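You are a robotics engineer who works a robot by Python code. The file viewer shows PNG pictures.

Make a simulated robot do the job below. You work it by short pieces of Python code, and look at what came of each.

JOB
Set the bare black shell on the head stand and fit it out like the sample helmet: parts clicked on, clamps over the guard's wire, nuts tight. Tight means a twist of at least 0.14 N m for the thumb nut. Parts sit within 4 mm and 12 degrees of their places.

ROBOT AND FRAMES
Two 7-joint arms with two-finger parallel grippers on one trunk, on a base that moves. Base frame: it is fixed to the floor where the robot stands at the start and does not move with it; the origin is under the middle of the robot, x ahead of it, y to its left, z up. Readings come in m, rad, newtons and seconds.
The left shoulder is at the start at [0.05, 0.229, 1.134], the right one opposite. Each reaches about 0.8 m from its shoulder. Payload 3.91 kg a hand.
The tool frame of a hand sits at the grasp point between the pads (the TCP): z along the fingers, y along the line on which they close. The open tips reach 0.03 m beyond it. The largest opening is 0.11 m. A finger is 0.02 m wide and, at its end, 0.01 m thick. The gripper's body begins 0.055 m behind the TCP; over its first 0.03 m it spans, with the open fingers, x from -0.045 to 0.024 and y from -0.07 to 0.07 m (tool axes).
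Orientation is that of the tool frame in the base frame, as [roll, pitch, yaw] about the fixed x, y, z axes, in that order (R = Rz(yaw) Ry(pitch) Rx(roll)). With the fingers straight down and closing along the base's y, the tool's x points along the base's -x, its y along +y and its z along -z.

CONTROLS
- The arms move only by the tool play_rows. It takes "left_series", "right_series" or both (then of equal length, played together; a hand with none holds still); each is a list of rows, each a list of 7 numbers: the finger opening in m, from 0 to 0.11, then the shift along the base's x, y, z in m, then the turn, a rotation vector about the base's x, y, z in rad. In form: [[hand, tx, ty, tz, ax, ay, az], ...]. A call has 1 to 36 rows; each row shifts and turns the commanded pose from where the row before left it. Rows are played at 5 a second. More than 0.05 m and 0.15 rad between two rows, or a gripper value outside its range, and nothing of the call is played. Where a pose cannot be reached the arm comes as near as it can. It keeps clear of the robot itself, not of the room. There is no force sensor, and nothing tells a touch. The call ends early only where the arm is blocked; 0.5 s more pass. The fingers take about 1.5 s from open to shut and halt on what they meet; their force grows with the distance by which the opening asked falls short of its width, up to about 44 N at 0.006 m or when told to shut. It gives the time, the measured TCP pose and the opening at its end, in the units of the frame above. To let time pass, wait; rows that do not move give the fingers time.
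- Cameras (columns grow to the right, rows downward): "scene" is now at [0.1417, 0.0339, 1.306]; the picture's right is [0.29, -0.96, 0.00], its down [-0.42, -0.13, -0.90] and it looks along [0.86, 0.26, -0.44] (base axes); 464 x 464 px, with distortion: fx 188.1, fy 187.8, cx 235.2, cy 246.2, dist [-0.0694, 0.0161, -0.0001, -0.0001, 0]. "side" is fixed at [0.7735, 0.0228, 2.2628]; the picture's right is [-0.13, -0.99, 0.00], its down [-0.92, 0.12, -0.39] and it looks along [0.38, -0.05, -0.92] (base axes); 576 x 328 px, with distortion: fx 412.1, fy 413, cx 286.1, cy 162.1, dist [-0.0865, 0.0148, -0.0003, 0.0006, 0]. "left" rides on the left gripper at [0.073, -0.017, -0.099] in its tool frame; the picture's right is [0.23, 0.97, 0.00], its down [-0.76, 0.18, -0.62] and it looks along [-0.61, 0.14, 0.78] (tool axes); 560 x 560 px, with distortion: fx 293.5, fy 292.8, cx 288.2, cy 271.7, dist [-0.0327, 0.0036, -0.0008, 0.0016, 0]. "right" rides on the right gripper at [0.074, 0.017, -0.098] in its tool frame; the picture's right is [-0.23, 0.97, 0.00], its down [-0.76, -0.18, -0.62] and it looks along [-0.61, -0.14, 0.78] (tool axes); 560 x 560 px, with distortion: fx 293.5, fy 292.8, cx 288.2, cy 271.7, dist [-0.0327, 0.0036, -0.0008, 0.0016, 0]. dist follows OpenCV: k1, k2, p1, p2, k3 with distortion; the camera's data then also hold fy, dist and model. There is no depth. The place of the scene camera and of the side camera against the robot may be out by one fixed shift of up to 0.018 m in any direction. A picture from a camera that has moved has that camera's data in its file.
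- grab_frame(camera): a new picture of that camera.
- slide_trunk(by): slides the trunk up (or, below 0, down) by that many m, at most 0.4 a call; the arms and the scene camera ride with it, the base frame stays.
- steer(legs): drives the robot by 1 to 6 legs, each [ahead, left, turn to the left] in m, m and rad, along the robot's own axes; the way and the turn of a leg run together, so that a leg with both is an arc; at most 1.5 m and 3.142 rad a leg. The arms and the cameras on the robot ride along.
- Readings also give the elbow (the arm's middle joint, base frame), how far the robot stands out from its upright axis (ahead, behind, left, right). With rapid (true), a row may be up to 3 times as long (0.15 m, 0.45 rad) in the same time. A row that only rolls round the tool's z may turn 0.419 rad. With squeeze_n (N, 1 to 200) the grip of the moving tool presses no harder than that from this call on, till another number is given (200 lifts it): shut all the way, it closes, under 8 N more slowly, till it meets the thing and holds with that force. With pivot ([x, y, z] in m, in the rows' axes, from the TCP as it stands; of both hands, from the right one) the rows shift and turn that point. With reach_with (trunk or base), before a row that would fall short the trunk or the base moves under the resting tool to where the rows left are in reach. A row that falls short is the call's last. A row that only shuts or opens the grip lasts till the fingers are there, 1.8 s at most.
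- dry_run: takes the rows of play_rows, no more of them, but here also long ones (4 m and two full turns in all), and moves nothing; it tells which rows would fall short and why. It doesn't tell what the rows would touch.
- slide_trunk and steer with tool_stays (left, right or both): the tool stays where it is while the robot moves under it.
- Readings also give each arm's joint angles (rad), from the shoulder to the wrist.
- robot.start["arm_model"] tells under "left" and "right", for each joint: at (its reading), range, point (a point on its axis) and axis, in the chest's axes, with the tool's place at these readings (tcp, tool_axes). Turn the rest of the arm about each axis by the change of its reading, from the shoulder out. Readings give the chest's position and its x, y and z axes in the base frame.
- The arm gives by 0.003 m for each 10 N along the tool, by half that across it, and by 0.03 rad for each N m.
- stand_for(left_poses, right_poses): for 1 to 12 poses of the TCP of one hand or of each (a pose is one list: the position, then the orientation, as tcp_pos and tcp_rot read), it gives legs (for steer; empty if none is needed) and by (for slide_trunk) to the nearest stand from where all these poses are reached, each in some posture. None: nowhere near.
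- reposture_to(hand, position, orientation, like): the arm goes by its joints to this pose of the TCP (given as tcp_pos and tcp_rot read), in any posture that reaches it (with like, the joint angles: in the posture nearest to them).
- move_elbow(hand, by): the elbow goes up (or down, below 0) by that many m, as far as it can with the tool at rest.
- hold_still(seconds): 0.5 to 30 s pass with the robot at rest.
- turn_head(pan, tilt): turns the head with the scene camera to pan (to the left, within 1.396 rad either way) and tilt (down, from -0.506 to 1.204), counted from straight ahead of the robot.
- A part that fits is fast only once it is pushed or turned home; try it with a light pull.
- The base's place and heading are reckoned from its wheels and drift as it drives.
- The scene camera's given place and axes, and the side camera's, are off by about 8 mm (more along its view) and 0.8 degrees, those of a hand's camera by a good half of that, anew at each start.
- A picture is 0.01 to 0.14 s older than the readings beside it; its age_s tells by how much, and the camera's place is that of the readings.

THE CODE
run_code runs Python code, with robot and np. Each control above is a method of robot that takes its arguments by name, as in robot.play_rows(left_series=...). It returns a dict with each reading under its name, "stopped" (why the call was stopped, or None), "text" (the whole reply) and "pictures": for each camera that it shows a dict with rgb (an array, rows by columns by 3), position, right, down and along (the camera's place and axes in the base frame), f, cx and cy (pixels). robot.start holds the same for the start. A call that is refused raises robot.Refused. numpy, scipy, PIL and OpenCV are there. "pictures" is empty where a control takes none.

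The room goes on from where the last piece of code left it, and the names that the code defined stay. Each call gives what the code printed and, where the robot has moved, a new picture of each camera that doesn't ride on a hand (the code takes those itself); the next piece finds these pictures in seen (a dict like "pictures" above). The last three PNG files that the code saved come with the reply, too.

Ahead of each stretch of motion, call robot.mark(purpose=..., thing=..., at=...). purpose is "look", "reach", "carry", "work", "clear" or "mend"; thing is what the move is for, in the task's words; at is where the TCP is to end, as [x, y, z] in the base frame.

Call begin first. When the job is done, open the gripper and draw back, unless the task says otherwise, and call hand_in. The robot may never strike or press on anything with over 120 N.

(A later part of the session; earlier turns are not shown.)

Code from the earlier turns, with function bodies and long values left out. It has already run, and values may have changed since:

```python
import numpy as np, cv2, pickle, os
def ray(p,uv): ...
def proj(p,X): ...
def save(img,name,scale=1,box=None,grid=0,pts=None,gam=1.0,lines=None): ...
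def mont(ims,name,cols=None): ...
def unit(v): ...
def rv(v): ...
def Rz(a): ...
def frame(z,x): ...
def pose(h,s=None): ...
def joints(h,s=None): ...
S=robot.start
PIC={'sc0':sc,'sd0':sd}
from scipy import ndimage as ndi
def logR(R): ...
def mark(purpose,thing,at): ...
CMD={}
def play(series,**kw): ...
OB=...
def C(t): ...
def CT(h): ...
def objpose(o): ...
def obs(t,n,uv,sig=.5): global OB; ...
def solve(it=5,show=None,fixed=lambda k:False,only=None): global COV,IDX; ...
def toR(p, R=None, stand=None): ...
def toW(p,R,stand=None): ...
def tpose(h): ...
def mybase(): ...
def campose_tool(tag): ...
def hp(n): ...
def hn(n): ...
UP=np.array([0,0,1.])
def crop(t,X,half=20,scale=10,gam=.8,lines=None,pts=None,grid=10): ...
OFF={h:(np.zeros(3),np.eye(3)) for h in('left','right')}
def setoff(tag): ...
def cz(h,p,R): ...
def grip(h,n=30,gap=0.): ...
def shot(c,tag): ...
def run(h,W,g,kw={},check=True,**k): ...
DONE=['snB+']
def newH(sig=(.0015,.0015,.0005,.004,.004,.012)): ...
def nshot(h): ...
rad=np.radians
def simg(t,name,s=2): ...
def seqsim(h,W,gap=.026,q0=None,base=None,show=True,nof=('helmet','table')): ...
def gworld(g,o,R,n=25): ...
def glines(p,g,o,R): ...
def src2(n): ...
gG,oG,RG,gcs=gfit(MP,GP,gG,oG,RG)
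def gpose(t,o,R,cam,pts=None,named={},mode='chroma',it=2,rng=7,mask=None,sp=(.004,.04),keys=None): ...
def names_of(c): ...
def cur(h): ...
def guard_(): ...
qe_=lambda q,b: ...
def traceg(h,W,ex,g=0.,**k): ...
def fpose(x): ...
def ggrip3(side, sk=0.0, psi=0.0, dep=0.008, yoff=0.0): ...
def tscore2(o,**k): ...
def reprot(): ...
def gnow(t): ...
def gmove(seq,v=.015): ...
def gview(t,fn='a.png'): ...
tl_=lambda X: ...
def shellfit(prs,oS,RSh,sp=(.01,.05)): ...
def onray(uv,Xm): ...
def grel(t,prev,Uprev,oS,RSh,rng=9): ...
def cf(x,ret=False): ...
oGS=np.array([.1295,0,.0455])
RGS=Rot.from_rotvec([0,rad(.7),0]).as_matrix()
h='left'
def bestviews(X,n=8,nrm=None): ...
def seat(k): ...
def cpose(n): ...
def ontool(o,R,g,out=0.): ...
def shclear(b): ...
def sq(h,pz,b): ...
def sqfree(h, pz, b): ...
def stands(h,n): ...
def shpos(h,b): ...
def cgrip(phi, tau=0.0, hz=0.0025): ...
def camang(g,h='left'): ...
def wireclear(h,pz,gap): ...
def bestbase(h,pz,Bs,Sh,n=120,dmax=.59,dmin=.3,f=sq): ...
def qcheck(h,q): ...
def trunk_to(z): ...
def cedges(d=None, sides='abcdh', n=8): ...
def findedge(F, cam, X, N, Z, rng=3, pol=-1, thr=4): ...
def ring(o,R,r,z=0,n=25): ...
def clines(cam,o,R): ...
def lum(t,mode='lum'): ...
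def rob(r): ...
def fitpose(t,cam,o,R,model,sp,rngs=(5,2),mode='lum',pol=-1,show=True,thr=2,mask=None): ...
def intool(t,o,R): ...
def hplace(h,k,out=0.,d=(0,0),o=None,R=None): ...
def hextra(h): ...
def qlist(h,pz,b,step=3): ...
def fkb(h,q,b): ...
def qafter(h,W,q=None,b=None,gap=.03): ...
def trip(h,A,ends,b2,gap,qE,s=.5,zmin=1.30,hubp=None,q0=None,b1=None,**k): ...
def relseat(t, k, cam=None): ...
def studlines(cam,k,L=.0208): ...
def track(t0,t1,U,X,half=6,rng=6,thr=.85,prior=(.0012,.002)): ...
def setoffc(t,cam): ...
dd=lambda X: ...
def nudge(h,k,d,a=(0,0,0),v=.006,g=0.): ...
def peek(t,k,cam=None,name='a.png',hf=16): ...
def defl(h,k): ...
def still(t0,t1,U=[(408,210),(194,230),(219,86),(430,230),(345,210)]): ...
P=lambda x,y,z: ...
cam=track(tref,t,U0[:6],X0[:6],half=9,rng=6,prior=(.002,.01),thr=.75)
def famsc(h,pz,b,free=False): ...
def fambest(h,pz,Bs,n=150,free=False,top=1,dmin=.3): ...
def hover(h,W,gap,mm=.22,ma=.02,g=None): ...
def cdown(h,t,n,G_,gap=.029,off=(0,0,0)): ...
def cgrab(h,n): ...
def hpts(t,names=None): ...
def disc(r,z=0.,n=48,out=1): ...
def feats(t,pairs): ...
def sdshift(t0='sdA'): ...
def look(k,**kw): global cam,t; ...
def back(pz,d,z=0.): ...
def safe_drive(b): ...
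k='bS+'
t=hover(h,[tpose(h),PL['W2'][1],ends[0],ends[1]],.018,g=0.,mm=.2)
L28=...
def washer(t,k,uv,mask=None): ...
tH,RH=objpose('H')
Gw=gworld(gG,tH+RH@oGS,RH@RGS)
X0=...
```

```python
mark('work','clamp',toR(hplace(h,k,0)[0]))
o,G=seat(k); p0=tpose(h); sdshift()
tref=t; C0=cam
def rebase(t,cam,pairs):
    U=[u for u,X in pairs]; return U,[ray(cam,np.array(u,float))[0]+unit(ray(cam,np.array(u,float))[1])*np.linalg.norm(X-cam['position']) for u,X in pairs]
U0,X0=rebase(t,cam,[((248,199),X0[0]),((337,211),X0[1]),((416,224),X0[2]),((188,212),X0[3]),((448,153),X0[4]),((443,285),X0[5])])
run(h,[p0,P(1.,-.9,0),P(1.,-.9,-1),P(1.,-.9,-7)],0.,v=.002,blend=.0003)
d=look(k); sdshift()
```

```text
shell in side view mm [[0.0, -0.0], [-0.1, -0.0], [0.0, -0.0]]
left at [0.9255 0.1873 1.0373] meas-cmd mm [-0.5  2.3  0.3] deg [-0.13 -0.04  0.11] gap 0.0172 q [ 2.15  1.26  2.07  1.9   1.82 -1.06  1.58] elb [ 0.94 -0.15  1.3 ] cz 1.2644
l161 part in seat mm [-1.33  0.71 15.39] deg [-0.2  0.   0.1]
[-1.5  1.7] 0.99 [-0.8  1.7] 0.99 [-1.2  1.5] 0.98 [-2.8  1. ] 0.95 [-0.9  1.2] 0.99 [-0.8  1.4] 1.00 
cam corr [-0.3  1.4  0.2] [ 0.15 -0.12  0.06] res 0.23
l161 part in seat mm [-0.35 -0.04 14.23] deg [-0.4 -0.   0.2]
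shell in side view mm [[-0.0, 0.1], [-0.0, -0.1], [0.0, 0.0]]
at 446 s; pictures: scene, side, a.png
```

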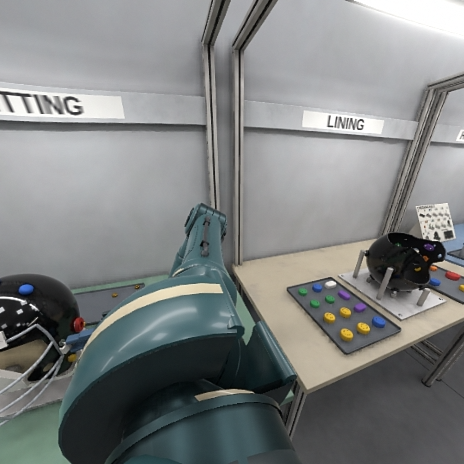

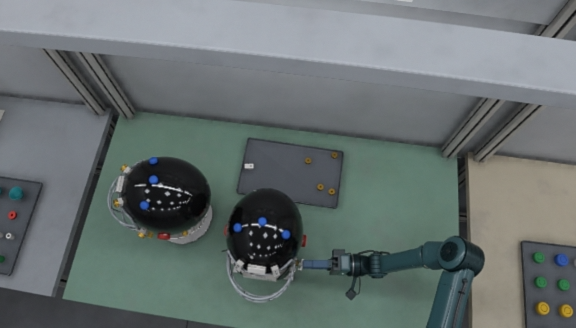

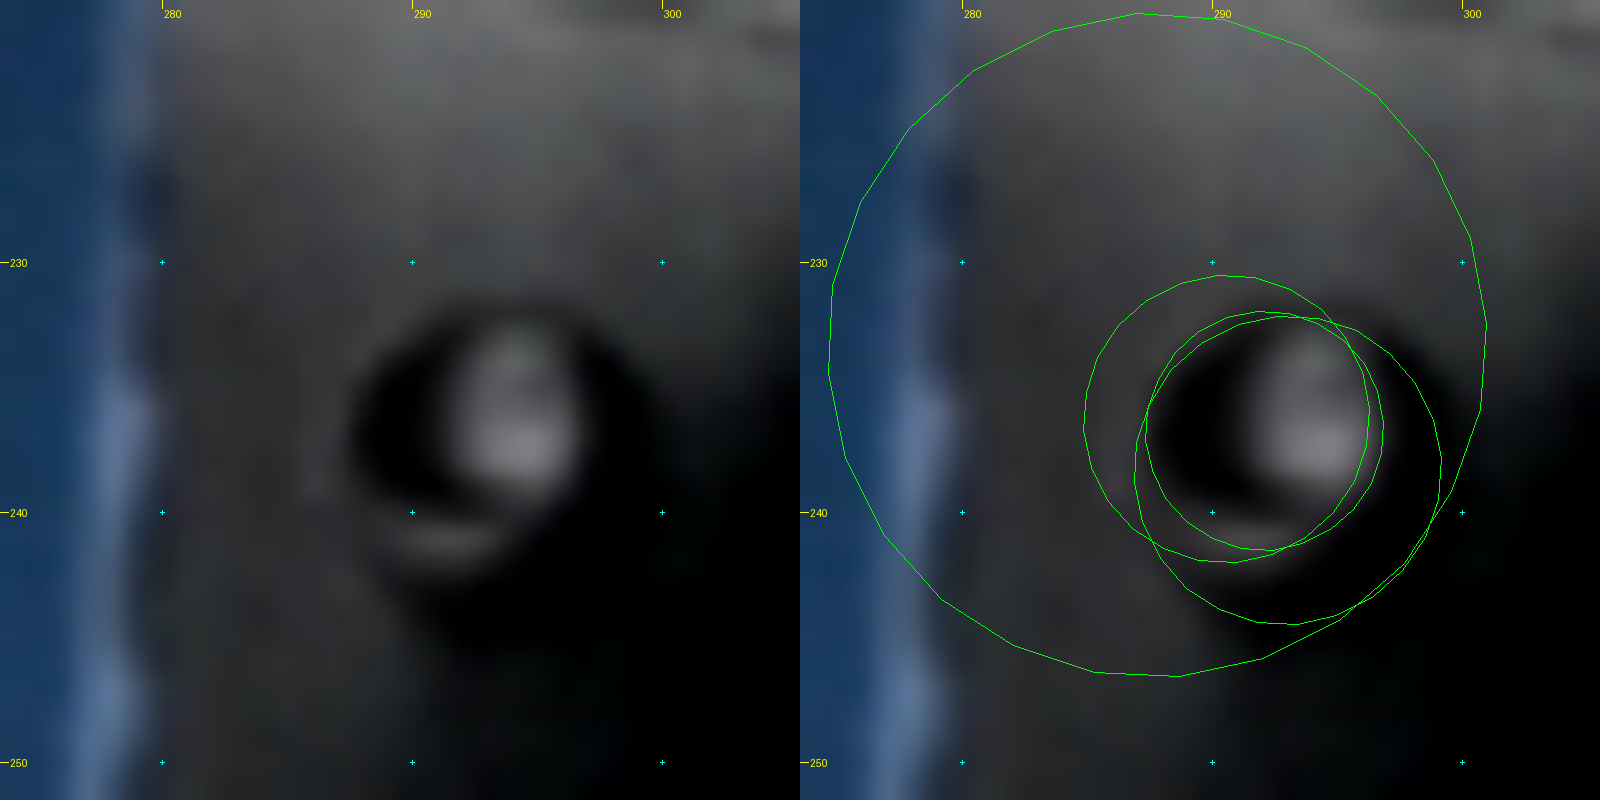

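```python
run(h,[tpose(h),P(1.3,-.9,-24)],0.,v=.005)
defl(h,k); d=look(k,rng=8,prior=(.004,.02)); sdshift(); save(PIC[t],'b.png',4,box=(170,130,450,340),gam=.7)
```

```text
left at [0.9316 0.2005 1.0374] meas-cmd mm [-0.3 -0.5  0.3] deg [-0.15  0.07 -0.  ] gap 0.0172 q [ 2.13  1.29  2.05  1.87  1.8  -1.03  1.56] elb [ 0.94 -0.14  1.29] cz 1.2645
measured - commanded in seat frame mm [ 0.1 -0.3  0.5]
l162 part in seat mm [-1.3   0.66  0.87] deg [-0.2  0.1  0.1]
[-1.7  2.4] 0.98 [-0.5  2.3] 0.99 [-3.6  2.8] 0.84 [-4.6 -1.2] 0.73 [0.8 1.2] 0.95 [-0.3  1.4] 0.99 
cam corr [-2.3  2.2  0.5] [-0.01 -0.09 -0.6 ] res 0.49
l162 part in seat mm [ 0.01  0.1  -0.2 ] deg [-0.2  0.7  0.2]
shell in side view mm [[-0.3, 0.4], [-0.5, 0.4], [-0.7, 0.2]]
at 448 s; pictures: scene, side, a.png, b.png
```

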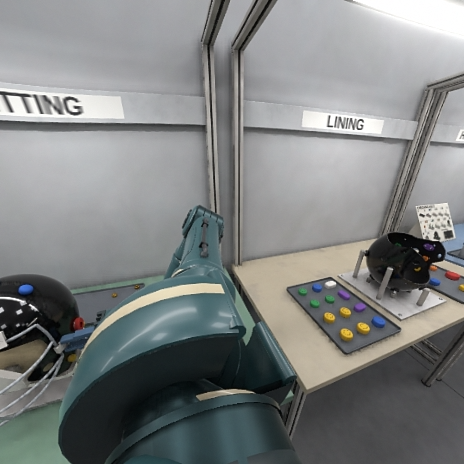

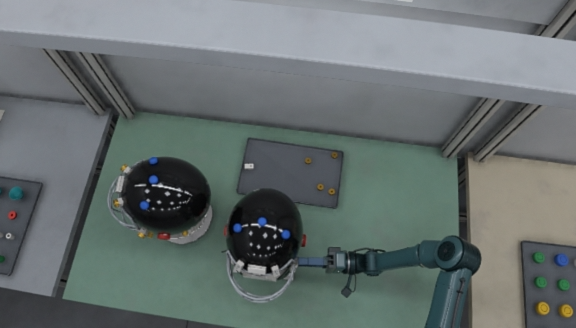

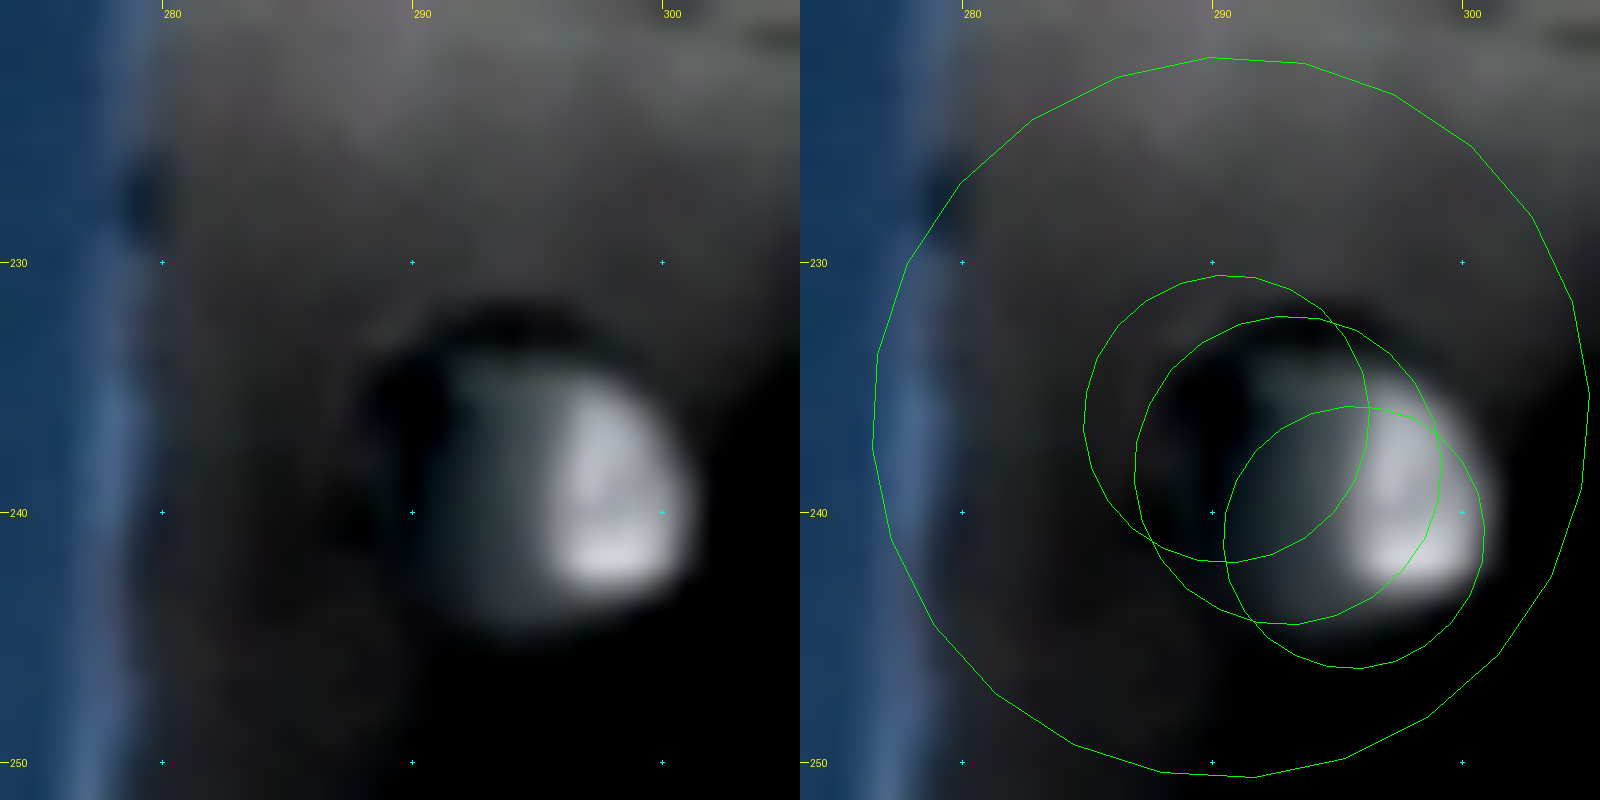

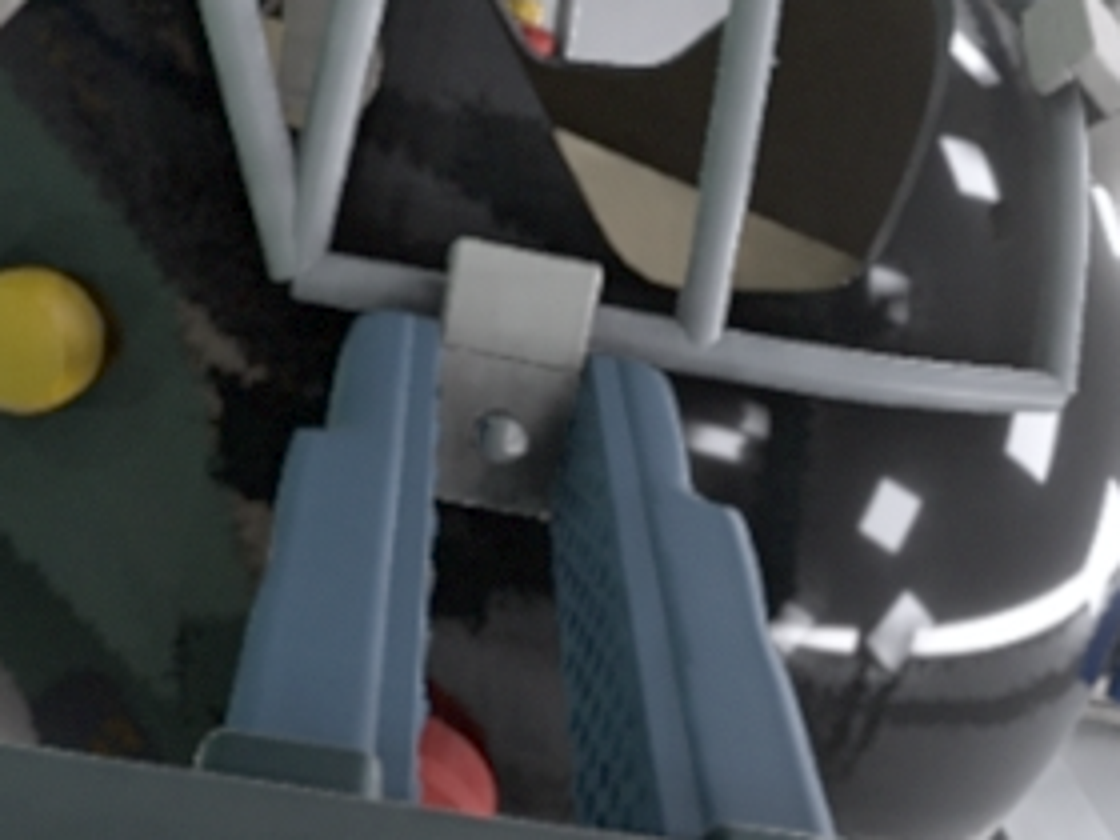

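```python
t3=t
run(h,[tpose(h),P(1.3,-.9,-26.5)],0.,v=.005)
defl(h,k); t=nshot(h); sdshift(); still(t3,t,[(245,199),(345,212),(434,228),(175,215)])
```

```text
left at [0.9296 0.2004 1.0382] meas-cmd mm [-3.2 -2.9  1. ] deg [-0.12 -0.21  0.05] gap 0.0172 q [ 2.13  1.29  2.05  1.87  1.8  -1.03  1.56] elb [ 0.94 -0.14  1.29] cz 1.2655
measured - commanded in seat frame mm [ 1.9 -1.1  3.8]
shell in side view mm [[-0.3, 1.2], [-0.5, 1.1], [-1.0, 0.9]]
features vs seated px [[-0.1, 0.1], [0.0, 0.1], [0.3, -0.0], [0.4, 0.2]]
at 448 s; pictures: scene, side
```

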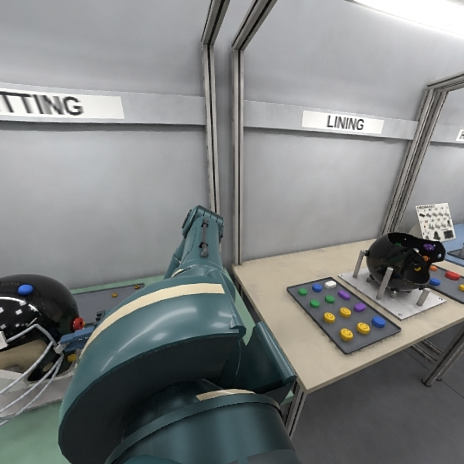

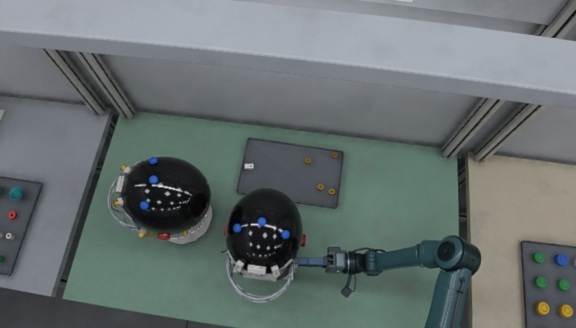

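```python
print(wireclear(h,hplace(h,k,0),.032))
mark('clear','clamp',toR(P(0,0,15)[0]))
d=toR(P(1.3,-.9,-24.5)[0])-CMD[h][0]
play({h:[[0.,*d,0,0,0],[.032,0,0,0,0,0,0]]})
run(h,[tpose(h),P(1.3,-.9,-6),P(-4,0,12)],.032,v=.012)
t=nshot(h); print(t); save(PIC[t],'a.png',4,box=(170,130,450,340),gam=.7); DONE.append('cS+')
o_,R_,U=fitpose(t,C(t),*seat(k),cedges(sides='abcd'),[.003,.003,.003,.03,.03,.2],rngs=(8,5,2)); mont([crop(t,o_+R_@[.006,0,.011],40,10,.7,lines=clines(C(t),o_,R_),grid=0)],'b.png')
```

```text
0.004830188777718897
left at [0.9245 0.1667 1.0383] meas-cmd mm [0.8 1.1 2.3] deg [-0.17 -0.22  0.23] gap 0.0323 q [ 2.16  1.23  2.11  1.92  1.84 -1.1   1.58] elb [ 0.94 -0.16  1.3 ] cz 1.2634
l164
l164 n 48/48 res 0.12 d mm [-0.68  0.81  1.88] deg [-1.2  1.1 -0.1] sd [0.26 0.29 0.48 1.39 1.49 0.23]
at 450 s; pictures: scene, side, a.png, b.png
```

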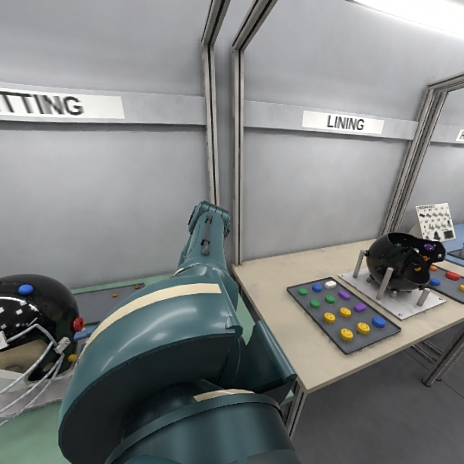

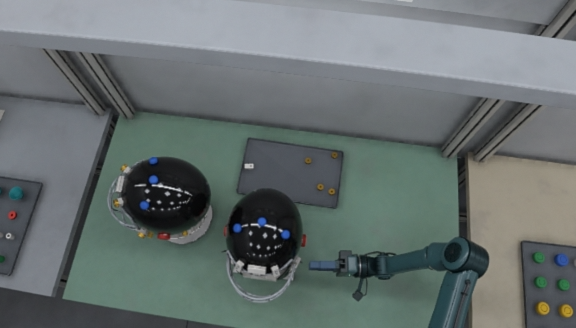

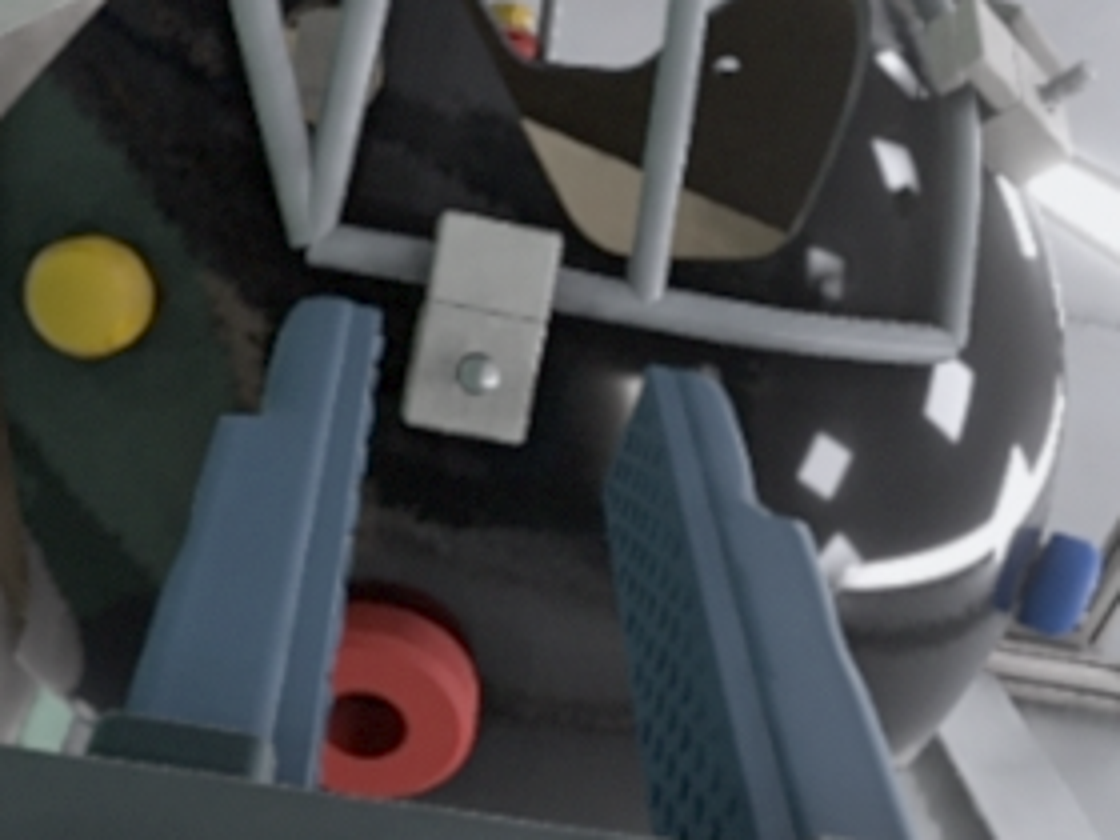

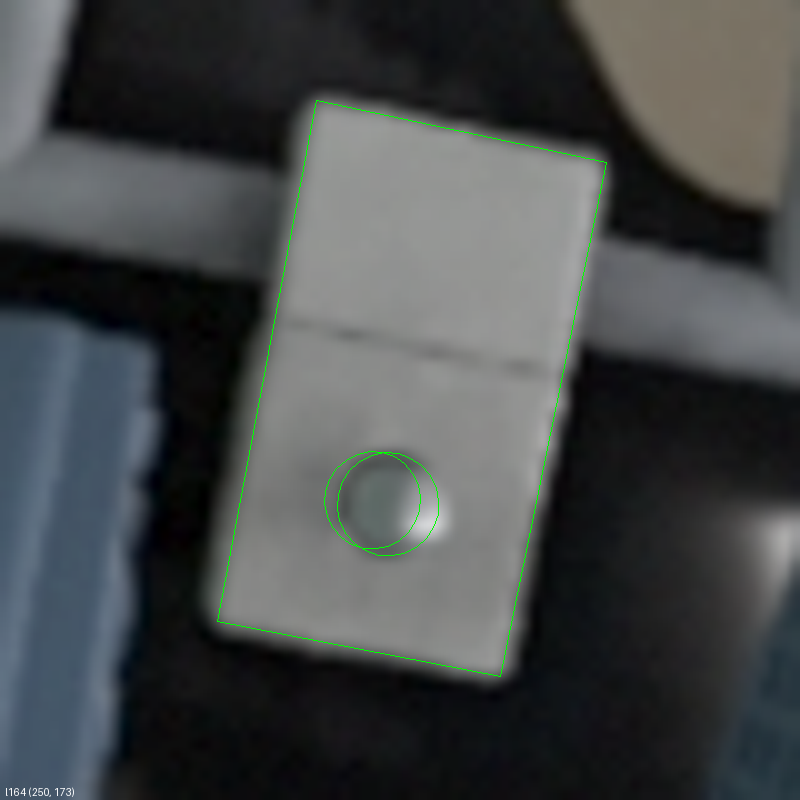

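```python
for n in['ear+','snF+','snB+']: print(n,hp(n).round(4),hn(n).round(3),(hp(n[:3]+'t+') if n!='ear+' else hp(n)).round(4))
print(tpose(h)[0],tpose(h)[1].round(2),joints(h).round(2),mybase())
# stored views of these parts
for n in['ear+','snF+','snB+','ear-','snF-','snB-']: print(n,[(d,t_) for d,t_ in bestviews(hp(n),60,hn(n)) if int(t_[1:])>(105 if t_[0]=='l' else 99)][:6])
import re
txt=''.join(open('lib%s.py'%i).read() for i in range(15,27))
for m in re.finditer(r'(Y1|yellow|R1|RING|CAP)[^\n]*\n',txt): print(m.group(0)[:200],end='')
```

```text
ear+ [0.9965 0.2162 1.0329] [ 0.008 -0.993 -0.121] [0.9965 0.2162 1.0329]
snF+ [0.9363 0.2274 0.9792] [-0.325 -0.938 -0.119] [0.9349 0.2234 0.9784]
snB+ [1.0443 0.2399 0.9906] [ 0.376 -0.827 -0.419] [1.0465 0.2361 0.9889]
[0.9282 0.1526 1.036 ] [[-0.99 -0.   -0.11]
 [-0.11 -0.01  0.99]
 [-0.    1.    0.01]] [ 2.16  1.23  2.11  1.92  1.84 -1.1   1.58] [ 0.4199 -0.043  -1.5747  1.2634]
ear+ [(0.197, 'l161'), (0.204, 'l160'), (0.214, 'l164'), (0.218, 'l159'), (0.272, 'l152'), (0.273, 'l151')]
snF+ [(0.163, 'l162'), (0.163, 'l163'), (0.178, 'l161'), (0.184, 'l160'), (0.196, 'l164'), (0.21, 'l159')]
snB+ [(0.265, 'l159')]
ear- [(0.277, 'l129'), (0.277, 'l138'), (0.278, 'l128'), (0.278, 'l132'), (0.28, 'l140'), (0.281, 'l130')]
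snF- [(0.438, 'l123'), (0.443, 'l142')]
snB- []
yellow')}; best=(-1,)
at 450 s; pictures: none, as the robot has not moved
```

```python
def hpt(n,t):
    # shell point as it stood in picture t
    ob=[o[1].split(':')[0] for o in OB if o[0]==t and ':' in o[1] and o[1][0]=='H']; m=ob[0] if ob else 'H'; tt,R=objpose(m); t0,R0_=objpose('H'); Q=R@R0_.T
    return tt+Q@(hp(n)-t0),Q
ims=[]
for n,ts_,r,z in[('snF+',['l147','l148','l159'],.0098,.012),('snB+',['l159'],.0098,.012),('ear+',['l147','l148'],.0185,.0125),('ear-',['l123','l124'],.0185,.0125)]:
    for tt in ts_:
        o,Q=hpt(n,tt); R=frame(Q@hn(n),UP) if False else None; a=Q@hn(n); x=unit(np.cross(UP,a)); R=np.c_[x,np.cross(a,x),a]; c=C(tt); d=np.linalg.norm(o-c['position']); hf=int(.03*293/d)
        ims.append(crop(tt,o+a*.005,hf,400/(2*hf),.6,lines=[proj(c,ring(o,R,r,0)),proj(c,ring(o,R,r,z))],grid=0))
mont(ims,'a.png',4)
```

```text
at 450 s; pictures: a.png
```

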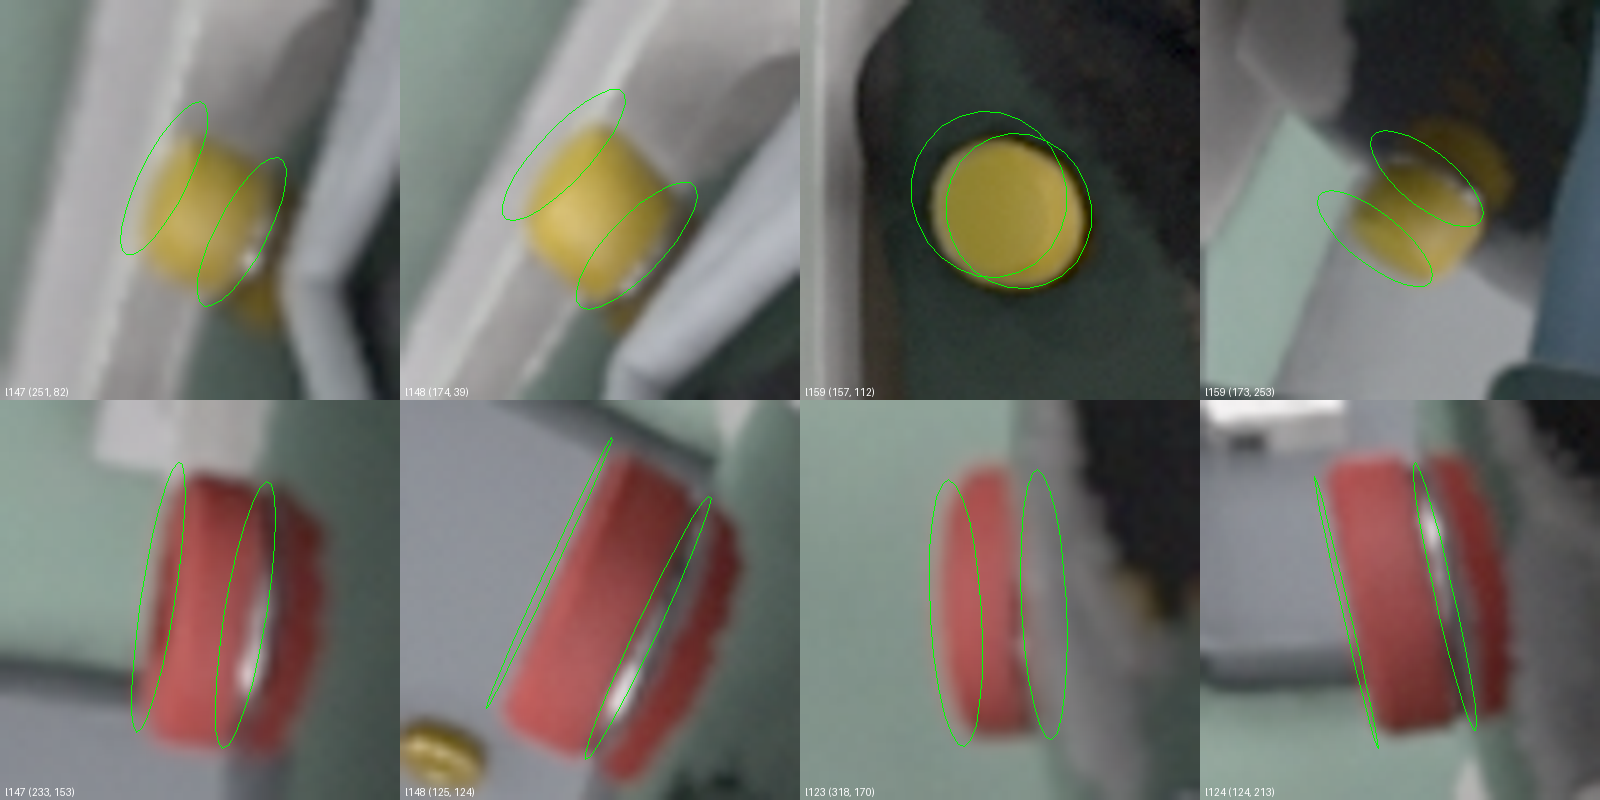

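```python
L28+='''
def pgrip(n,z0,y0,hz=.003,r=.009):
    # pinch square to the part's axis; the hand points as near to z0 as that allows
    a=hn(n); y=unit(np.array(y0,float)-a*(a@y0)); z=unit(np.array(z0,float)-y*(y@z0)); R=np.c_[np.cross(y,z),y,z]; s=abs(R[:,0]@a)
    return hp(n)+a*(hz+.01*s)-z*.03,R
'''
exec(L28); open('lib28.py','w').write(L28)
b=mybase(); R0_=tpose(h)[1]
for n,gap in(('ear+',.05),('snF+',.03),('snB+',.03)):
    for roll in(0,30,60,90,-45):
        for z0 in([-.1,1,0],[-.3,1,0],[.15,1,0]):
            y0=rv(unit(np.array(z0))*rad(roll))@UP; pz=pgrip(n,z0,y0); a=hn(n)
            W=[tpose(h),back(pz,.045),pz]; out,q=seqsim(h,W,gap,show=False,nof=('helmet',)); 
            print(n,roll,z0,'tilt %.0f'%np.degrees(np.arccos(-pz[1][:,2]@a)),'m %.2f arm %.3f'%(min(o[0] for o in out),min(o[1] for o in out)),q.round(2),{k_:v[0] for k_,v in out[-1][3].items()})
```

```text
ear+ 0 [-0.1, 1, 0] tilt 5 m 0.33 arm 0.077 [ 2.1   1.4   2.15  1.57  1.82 -1.26  1.39] {}
ear+ 0 [-0.3, 1, 0] tilt 16 m 0.35 arm 0.078 [ 2.14  1.46  2.13  1.39  2.01 -1.37  1.21] {}
ear+ 0 [0.15, 1, 0] tilt 9 m 0.29 arm 0.077 [ 2.04  1.37  2.2   1.77  1.52 -1.22  1.67] {}
ear+ 30 [-0.1, 1, 0] tilt 1 m 0.34 arm 0.074 [ 2.12  1.4   2.15  1.63  1.72 -1.26  0.95] {}
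ear+ 30 [-0.3, 1, 0] tilt 11 m 0.28 arm 0.052 [ 2.12  1.5   2.2   1.44  1.82 -1.45  0.83] {}
ear+ 30 [0.15, 1, 0] tilt 11 m 0.39 arm 0.101 [ 2.09  1.3   2.11  1.84  1.5  -1.07  1.18] {}
ear+ 60 [-0.1, 1, 0] tilt 3 m 0.40 arm 0.090 [ 2.15  1.35  2.09  1.71  1.68 -1.16  0.46] {}
ear+ 60 [-0.3, 1, 0] tilt 2 m 0.34 arm 0.068 [ 2.14  1.42  2.15  1.62  1.71 -1.3   0.42] {}
ear+ 60 [0.15, 1, 0] tilt 11 m 0.45 arm 0.108 [ 2.16  1.27  2.02  1.82  1.61 -0.99  0.56] {}
ear+ 90 [-0.1, 1, 0] tilt 7 m 0.46 arm 0.105 [ 2.22  1.31  2.    1.72  1.74 -1.07 -0.11] {}
ear+ 90 [-0.3, 1, 0] tilt 8 m 0.46 arm 0.106 [ 2.22  1.31  1.99  1.73  1.74 -1.06 -0.14] {}
ear+ 90 [0.15, 1, 0] tilt 7 m 0.46 arm 0.105 [ 2.21  1.31  2.    1.73  1.73 -1.07 -0.08] {}
ear+ -45 [-0.1, 1, 0] tilt 9 m 0.41 arm 0.105 [ 2.09  1.32  2.09  1.62  1.92 -1.09  2.11] {}
ear+ -45 [-0.3, 1, 0] tilt 17 m 0.47 arm 0.112 [ 2.14  1.3   1.99  1.58  2.11 -1.03  1.91] {}
ear+ -45 [0.15, 1, 0] tilt 1 m 0.27 arm 0.072 [ 2.03  1.39  2.22  1.65  1.69 -1.25  2.3 ] {}
snF+ 0 [-0.1, 1, 0] tilt 25 m 0.19 arm 0.026 [ 2.1   1.59  2.31  1.63  1.66 -1.38  1.66] {'table': 20.8}
snF+ 0 [-0.3, 1, 0] tilt 36 m 0.24 arm 0.029 [ 2.14  1.6   2.26  1.49  1.87 -1.39  1.49] {'table': 22.0}
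snF+ 0 [0.15, 1, 0] tilt 11 m 0.13 arm 0.024 [ 2.05  1.62  2.38  1.79  1.35 -1.45  1.88] {'table': 20.4}
snF+ 30 [-0.1, 1, 0] tilt 19 m 0.12 arm -0.017 [ 2.13  1.75  2.4   1.59  1.43 -1.68  1.28] {'table': -11.0}
snF+ 30 [-0.3, 1, 0] tilt 31 m 0.11 arm -0.033 [ 2.18  1.81  2.4   1.4   1.57 -1.76  1.19] {'table': -25.2}
snF+ 30 [0.15, 1, 0] tilt 6 m 0.13 arm 0.010 [ 2.08  1.7   2.38  1.79  1.23 -1.59  1.41] {'table': 9.6}
snF+ 60 [-0.1, 1, 0] tilt 7 m 0.16 arm -0.006 [ 2.13  1.75  2.35  1.75  1.2  -1.69  0.89] {'table': -0.5}
snF+ 60 [-0.3, 1, 0] tilt 16 m 0.06 arm -0.036 [ 2.2   1.84  2.35  1.61  1.26 -1.82  0.84] {'table': -28.6}
snF+ 60 [0.15, 1, 0] tilt 1 m 0.17 arm 0.026 [ 2.07  1.67  2.34  1.88  1.13 -1.55  0.96] {'table': 28.6}
snF+ 90 [-0.1, 1, 0] tilt 8 m 0.22 arm 0.060 [ 2.04  1.55  2.28  1.98  1.12 -1.33  0.45] {}
snF+ 90 [-0.3, 1, 0] tilt 10 m 0.24 arm 0.067 [ 2.04  1.52  2.27  2.    1.12 -1.27  0.43] {}
snF+ 90 [0.15, 1, 0] tilt 7 m 0.21 arm 0.055 [ 2.05  1.57  2.29  1.96  1.12 -1.37  0.48] {}
snF+ -45 [-0.1, 1, 0] tilt 23 m 0.36 arm 0.087 [ 2.07  1.38  2.17  1.89  1.53 -0.94  2.5 ] {'table': 33.7}
snF+ -45 [-0.3, 1, 0] tilt 33 m 0.46 arm 0.104 [ 2.13  1.33  2.05  1.83  1.82 -0.79  2.16] {}
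snF+ -45 [0.15, 1, 0] tilt 12 m 0.21 arm 0.061 [ 2.03  1.49  2.29  1.91  1.32 -1.21  2.72] {'table': 14.0}
snB+ 0 [-0.1, 1, 0] tilt 20 m 0.08 arm -0.040 [ 2.29  1.92  2.4   0.97  1.25 -1.82  1.05] {'table': -31.3}
snB+ 0 [-0.3, 1, 0] tilt 9 m 0.07 arm -0.043 [ 2.6   2.01  1.99  0.59  1.48 -1.84  0.86] {'table': -35.7, 'helmet': 33.6}
snB+ 0 [0.15, 1, 0] tilt 36 m 0.14 arm -0.027 [ 2.15  1.82  2.4   1.29  1.15 -1.71  1.25] {'table': -19.7}
snB+ 30 [-0.1, 1, 0] tilt 29 m 0.21 arm 0.022 [ 2.14  1.66  2.31  1.27  1.53 -1.44  0.71] {'table': 21.9}
snB+ 30 [-0.3, 1, 0] tilt 20 m 0.19 arm 0.003 [ 2.21  1.78  2.35  1.06  1.52 -1.63  0.54] {'table': 8.1}
snB+ 30 [0.15, 1, 0] tilt 40 m 0.25 arm 0.043 [ 2.08  1.56  2.26  1.5   1.4  -1.26  0.96] {'table': 32.6}
snB+ 60 [-0.1, 1, 0] tilt 31 m 0.39 arm 0.067 [ 2.2   1.56  2.11  1.25  1.85 -1.23  0.14] {}
snB+ 60 [-0.3, 1, 0] tilt 25 m 0.34 arm 0.052 [ 2.22  1.64  2.18  1.11  1.84 -1.39  0.01] {}
snB+ 60 [0.15, 1, 0] tilt 39 m 0.46 arm 0.086 [ 2.18  1.45  2.05  1.45  1.76 -1.01  0.4 ] {}
snB+ 90 [-0.1, 1, 0] tilt 27 m 0.45 arm 0.071 [ 2.29  1.67  2.06  0.95  2.05 -1.42 -0.51] {}
snB+ 90 [-0.3, 1, 0] tilt 25 m 0.37 arm 0.065 [ 2.31  1.72  2.09  0.86  2.02 -1.51 -0.62] {}
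snB+ 90 [0.15, 1, 0] tilt 32 m 0.48 arm 0.088 [ 2.3   1.56  1.97  1.13  2.11 -1.23 -0.36] {}
snB+ -45 [-0.1, 1, 0] tilt 7 m 0.09 arm -0.007 [ 2.69  2.09  1.81  0.28  1.75 -1.9   1.58] {'table': -34.7, 'helmet': 31.4}
snB+ -45 [-0.3, 1, 0] tilt 14 m 0.08 arm 0.014 [ 2.57  2.01  2.03  0.37  1.76 -1.89  1.61] {'table': -22.3, 'helmet': 34.8}
snB+ -45 [0.15, 1, 0] tilt 5 m 0.03 arm -0.042 [ 2.74  2.18  1.73  0.23  1.58 -1.9   1.57] {'table': -51.8, 'helmet': 21.7}
at 450 s; pictures: none, as the robot has not moved
```

```python
L28+='''
def pframe(n): a=hn(n); x=unit(np.cross(UP,a)); return np.c_[x,np.cross(a,x),a]
def hullc(c,o,R,r,z):
    P=np.r_[proj(c,ring(o,R,r,0)),proj(c,ring(o,R,r*.95,z))].astype(np.float32); m=cv2.moments(cv2.convexHull(P)); return np.array([m['m10'],m['m01']])/m['m00'],m['m00']
def partoff(t,n,col,r,z=.011):
    c=C(t); R=pframe(n); u,ar=hullc(c,hp(n),R,r,z); im=PIC[t]['rgb'].astype(float); F=(im[...,0]+im[...,1])/2-im[...,2] if col=='yellow' else im[...,0]-im[...,1]
    rp=np.sqrt(ar/np.pi); Y,X=np.mgrid[:560,:560]; near=np.hypot(X-u[0],Y-u[1])<1.7*rp; m=near&(F>.55*np.percentile(F[np.hypot(X-u[0],Y-u[1])<rp],70)); lab,nl=ndi.label(m); m=ndi.binary_fill_holes(lab==np.argmax(np.bincount(lab[m])))
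    v=np.array([X[m].mean(),Y[m].mean()]); X0_=hp(n)+R[:,2]*z/2; d=np.linalg.norm(X0_-c['position']); D=(unit(ray(c,v)[1])-unit(ray(c,u)[1]))*d
    print(n,'px',(v-u).round(1),'area ratio %.2f'%(m.sum()/ar),'mm',(D*1e3).round(1)); mont([crop(t,v,60,6,.7,lines=[proj(c,ring(hp(n)+D,R,r,0)),proj(c,ring(hp(n)+D,R,r,z))],grid=0)],'b.png'); return D
'''
exec(L28); open('lib28.py','w').write(L28)
OFF[h]=(np.zeros(3),np.eye(3)); n='snF+'
pz=pgrip(n,[.15,1,-.12],[1,-.3,0],hz=.0035); print(pz[1].round(2))
a0=tpose(h); mid=(a0[0]+[0,-.012,-.02],rv(logR(pz[1]@a0[1].T)*.5)@a0[1])
mark('reach','yellow cap',toR(pz[0]))
t=hover(h,[a0,mid,(pz[0]+hn(n)*.025,pz[1])],.03,mm=.2); D=partoff(t,n,'yellow',.0088); simg(t,'a.png')
```

```text
[[ 0.04  0.95  0.32]
 [ 0.11 -0.33  0.94]
 [ 0.99 -0.   -0.12]]
1 m 0.31 arm 0.085 self 9.08 err 1.5 [ 2.13  1.32  2.26  2.    1.51 -1.28  1.07] {}
2 m 0.27 arm 0.077 self 9.22 err 1.5 [ 2.05  1.45  2.29  2.08  1.11 -1.25  0.55] {}
left at [0.9121 0.1851 0.9792] meas-cmd mm [-0.1  1.8  0.1] deg [0.16 0.04 0.02] gap 0.0303 q [ 2.14  1.46  2.21  2.08  1.11 -1.26  0.55] elb [ 0.95 -0.1   1.26] cz 1.2631
q diff [ 0.09  0.   -0.08  0.   -0.   -0.01 -0.01] margin 0.36
l165
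snF+ px [5.  0.3] area ratio 0.79 mm [ 2.6 -1.   0.5]
at 453 s; pictures: scene, side, b.png, a.png
```

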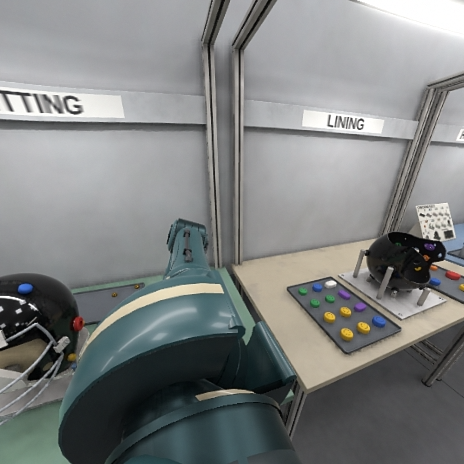

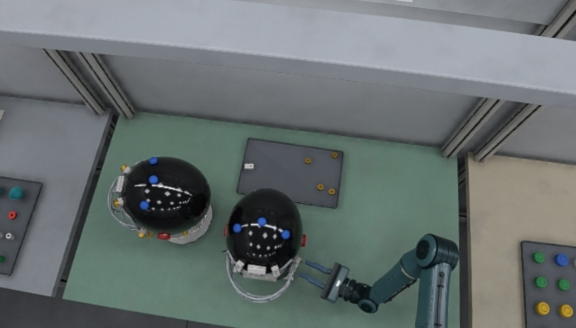

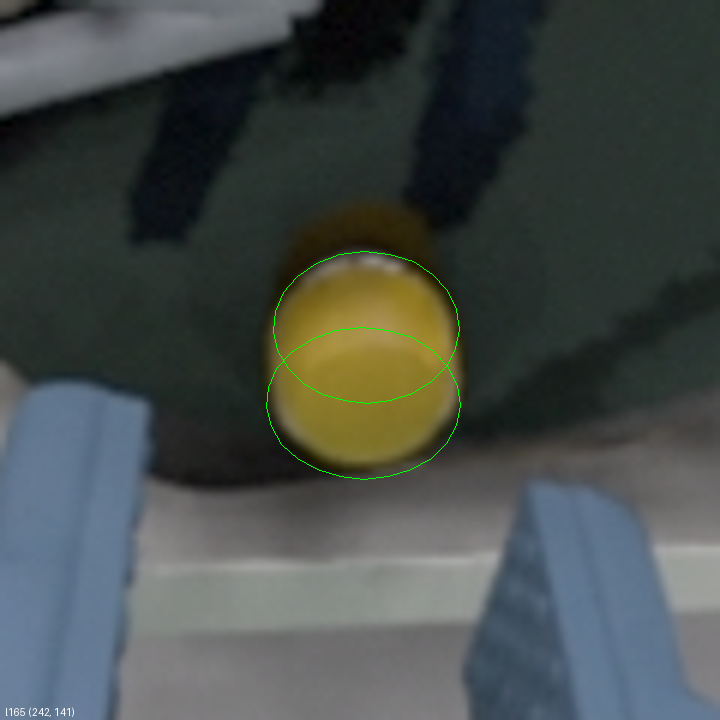

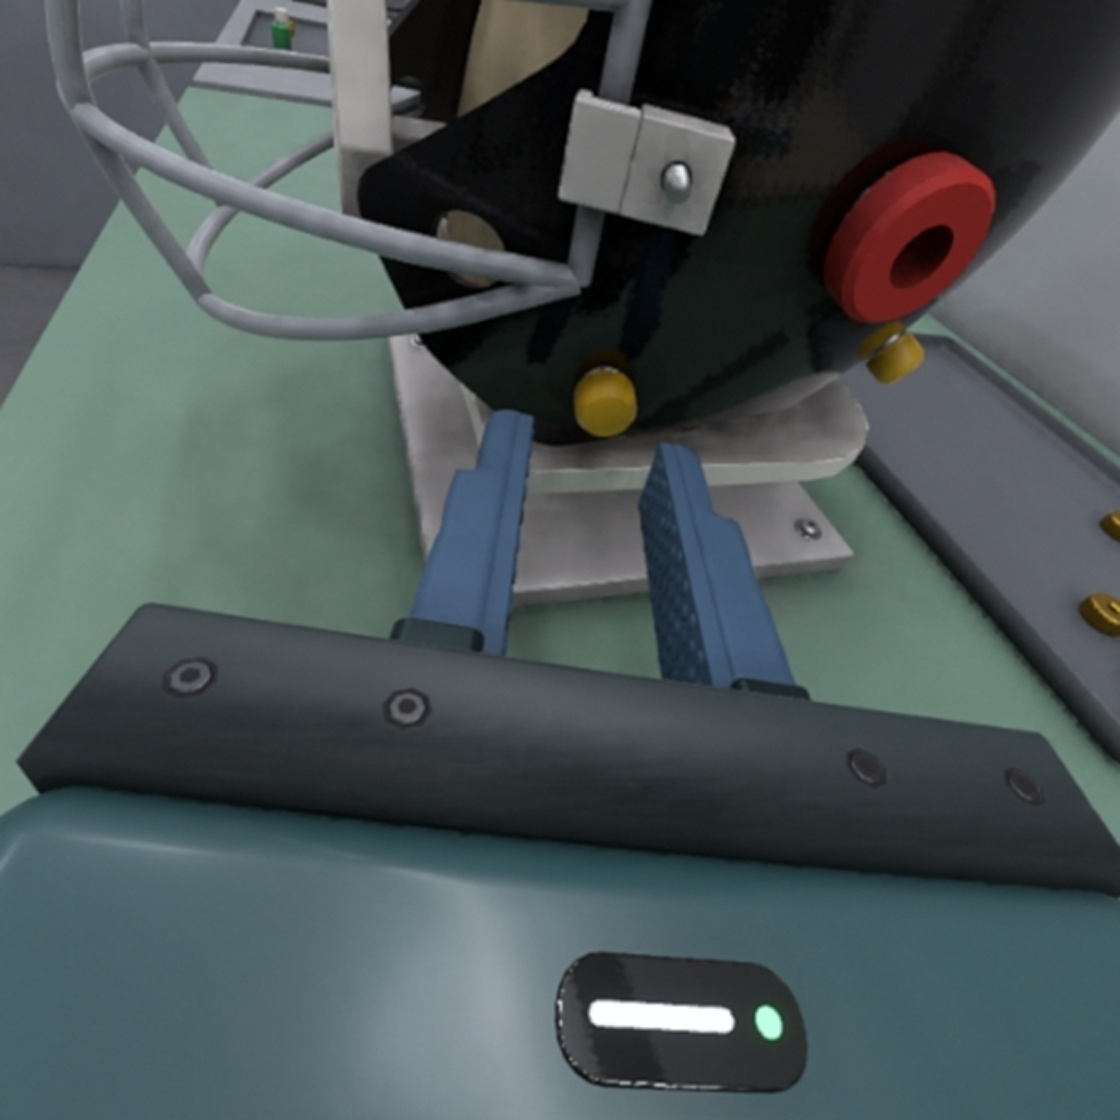

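```python
L28+='''
def pullcheck(h,n,pz,gap,U,pull=.007):
    global t
    a=hn(n); shot('side','sdA'); run(h,[tpose(h),cz(h,pz[0]+a*.014,pz[1]),cz(h,*pz)],gap,v=.012); t0=nshot(h)
    grip(h,30); print('gap',S[h+'_finger_gap']); t1=nshot(h); p0=tpose(h); m0=toW(*pose(h))[0]
    mark('work',NAME,toR(p0[0]+a*pull)); run(h,[p0,(p0[0]+a*pull,p0[1])],0.,v=.004); t=nshot(h); print('hand moved along the axis mm %.1f'%((toW(*pose(h))[0]-m0)@a*1e3)); sdshift()
    mont([save(PIC[x],None,2,box=(150,60,450,330),gam=.7) for x in(t0,t1,t)],'a.png'); return p0,t1
'''
exec(L28); open('lib28.py','w').write(L28)
setoff(t); pz=pgrip(n,[.15,1,0],[1,-.3,0],hz=.002); pz=(pz[0]+D,pz[1]); out,q=seqsim(h,[tpose(h),pz],.03); NAME='yellow cap'
assert out[0][0]>.15
p0,t1=pullcheck(h,n,pz,.03,None)
```

```text
offset cmd-true mm [ 0.  -2.2 -0.2] deg [-0.04 -0.1  -0.03]
1 m 0.35 arm 0.056 self 9.32 err 1.5 [ 2.13  1.56  2.21  1.96  1.12 -1.37  0.49] {}
left at [0.9237 0.2074 0.9786] meas-cmd mm [-0.2  1.7 -0.6] deg [ 0.15 -0.18  0.07] gap 0.0303 q [ 2.13  1.56  2.22  1.96  1.13 -1.37  0.48] elb [ 0.95 -0.08  1.25] cz 1.2631
gap 0.0161
left at [0.9219 0.1999 0.9791] meas-cmd mm [0.3 0.7 0.7] deg [ 0.15 -0.15  0.18] gap 0.0162 q [ 2.14  1.55  2.22  1.97  1.14 -1.39  0.48] elb [ 0.95 -0.08  1.25] cz 1.2631
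hand moved along the axis mm 7.5
shell in side view mm [[-0.4, -1.8], [-0.2, -1.7], [0.4, -1.9]]
at 457 s; pictures: scene, side, a.png
```

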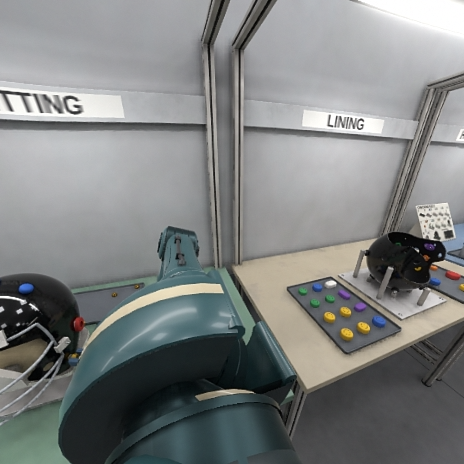

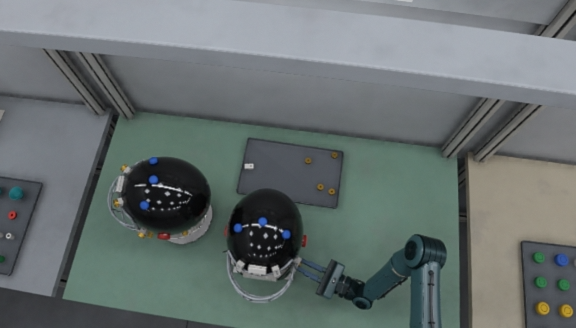

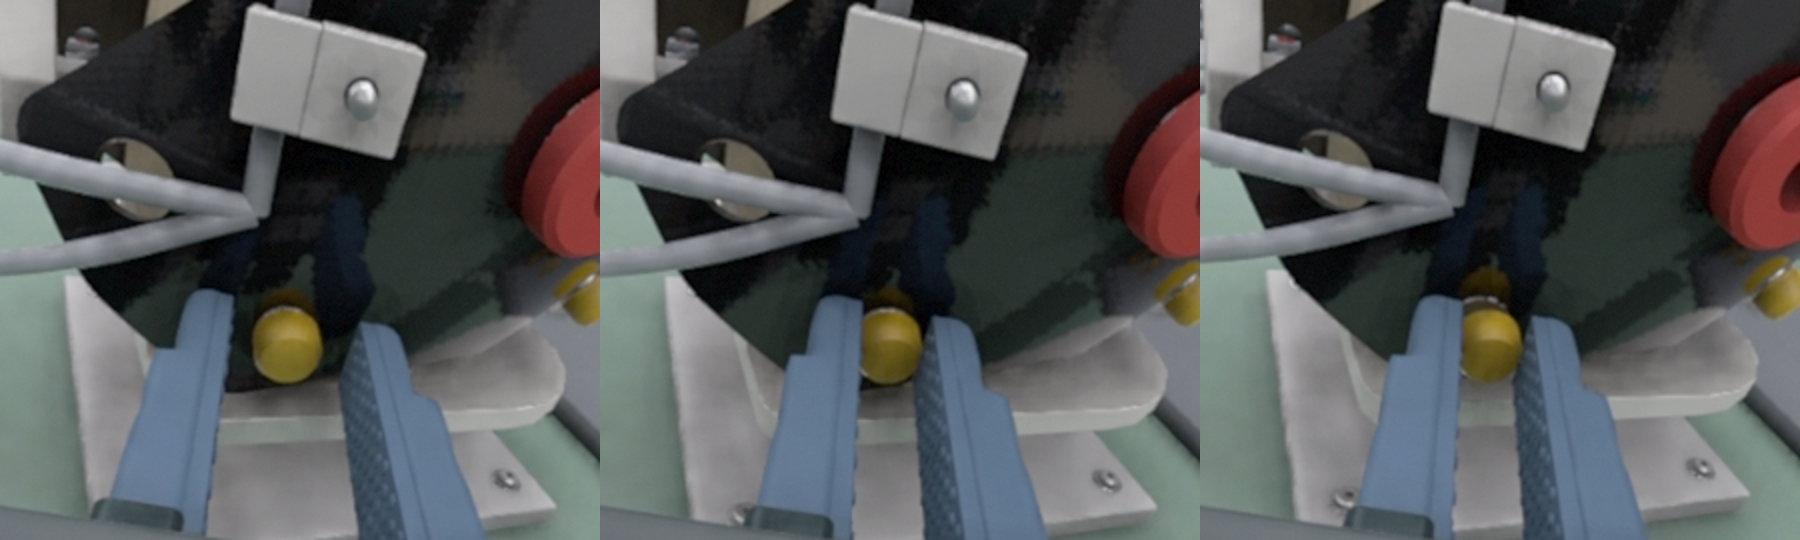

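```python
p,Rt=campose_tool(t1); c=Rt.T@(hp(n)+D-p); a=Rt.T@hn(n); print('cap base in tool',(c*1e3).round(1),a.round(2)); x=unit(np.cross([0,1.,0],a)); Rc=np.c_[x,np.cross(a,x),a]
L=[proj(CT(h),ring(c,Rc,.0083,0)),proj(CT(h),ring(c,Rc,.0083,.0085)),proj(CT(h),ring(c,Rc,.0065,.0103))]
for s in(1,-1): L.append(proj(CT(h),np.array([[.01,.008*s,.01],[.01,.008*s,.03],[-.01,.008*s,.03],[-.01,.008*s,.01]])))
mont([crop(x_,np.array([294.,228]),35,9,.6,lines=l,grid=0) for x_,l in((t1,L),(t1,None),(t,None))],'a.png')
```

```text
cap base in tool [ 0.9 -0.1 32.8] [-0.12 -0.   -0.99]
at 457 s; pictures: a.png
```

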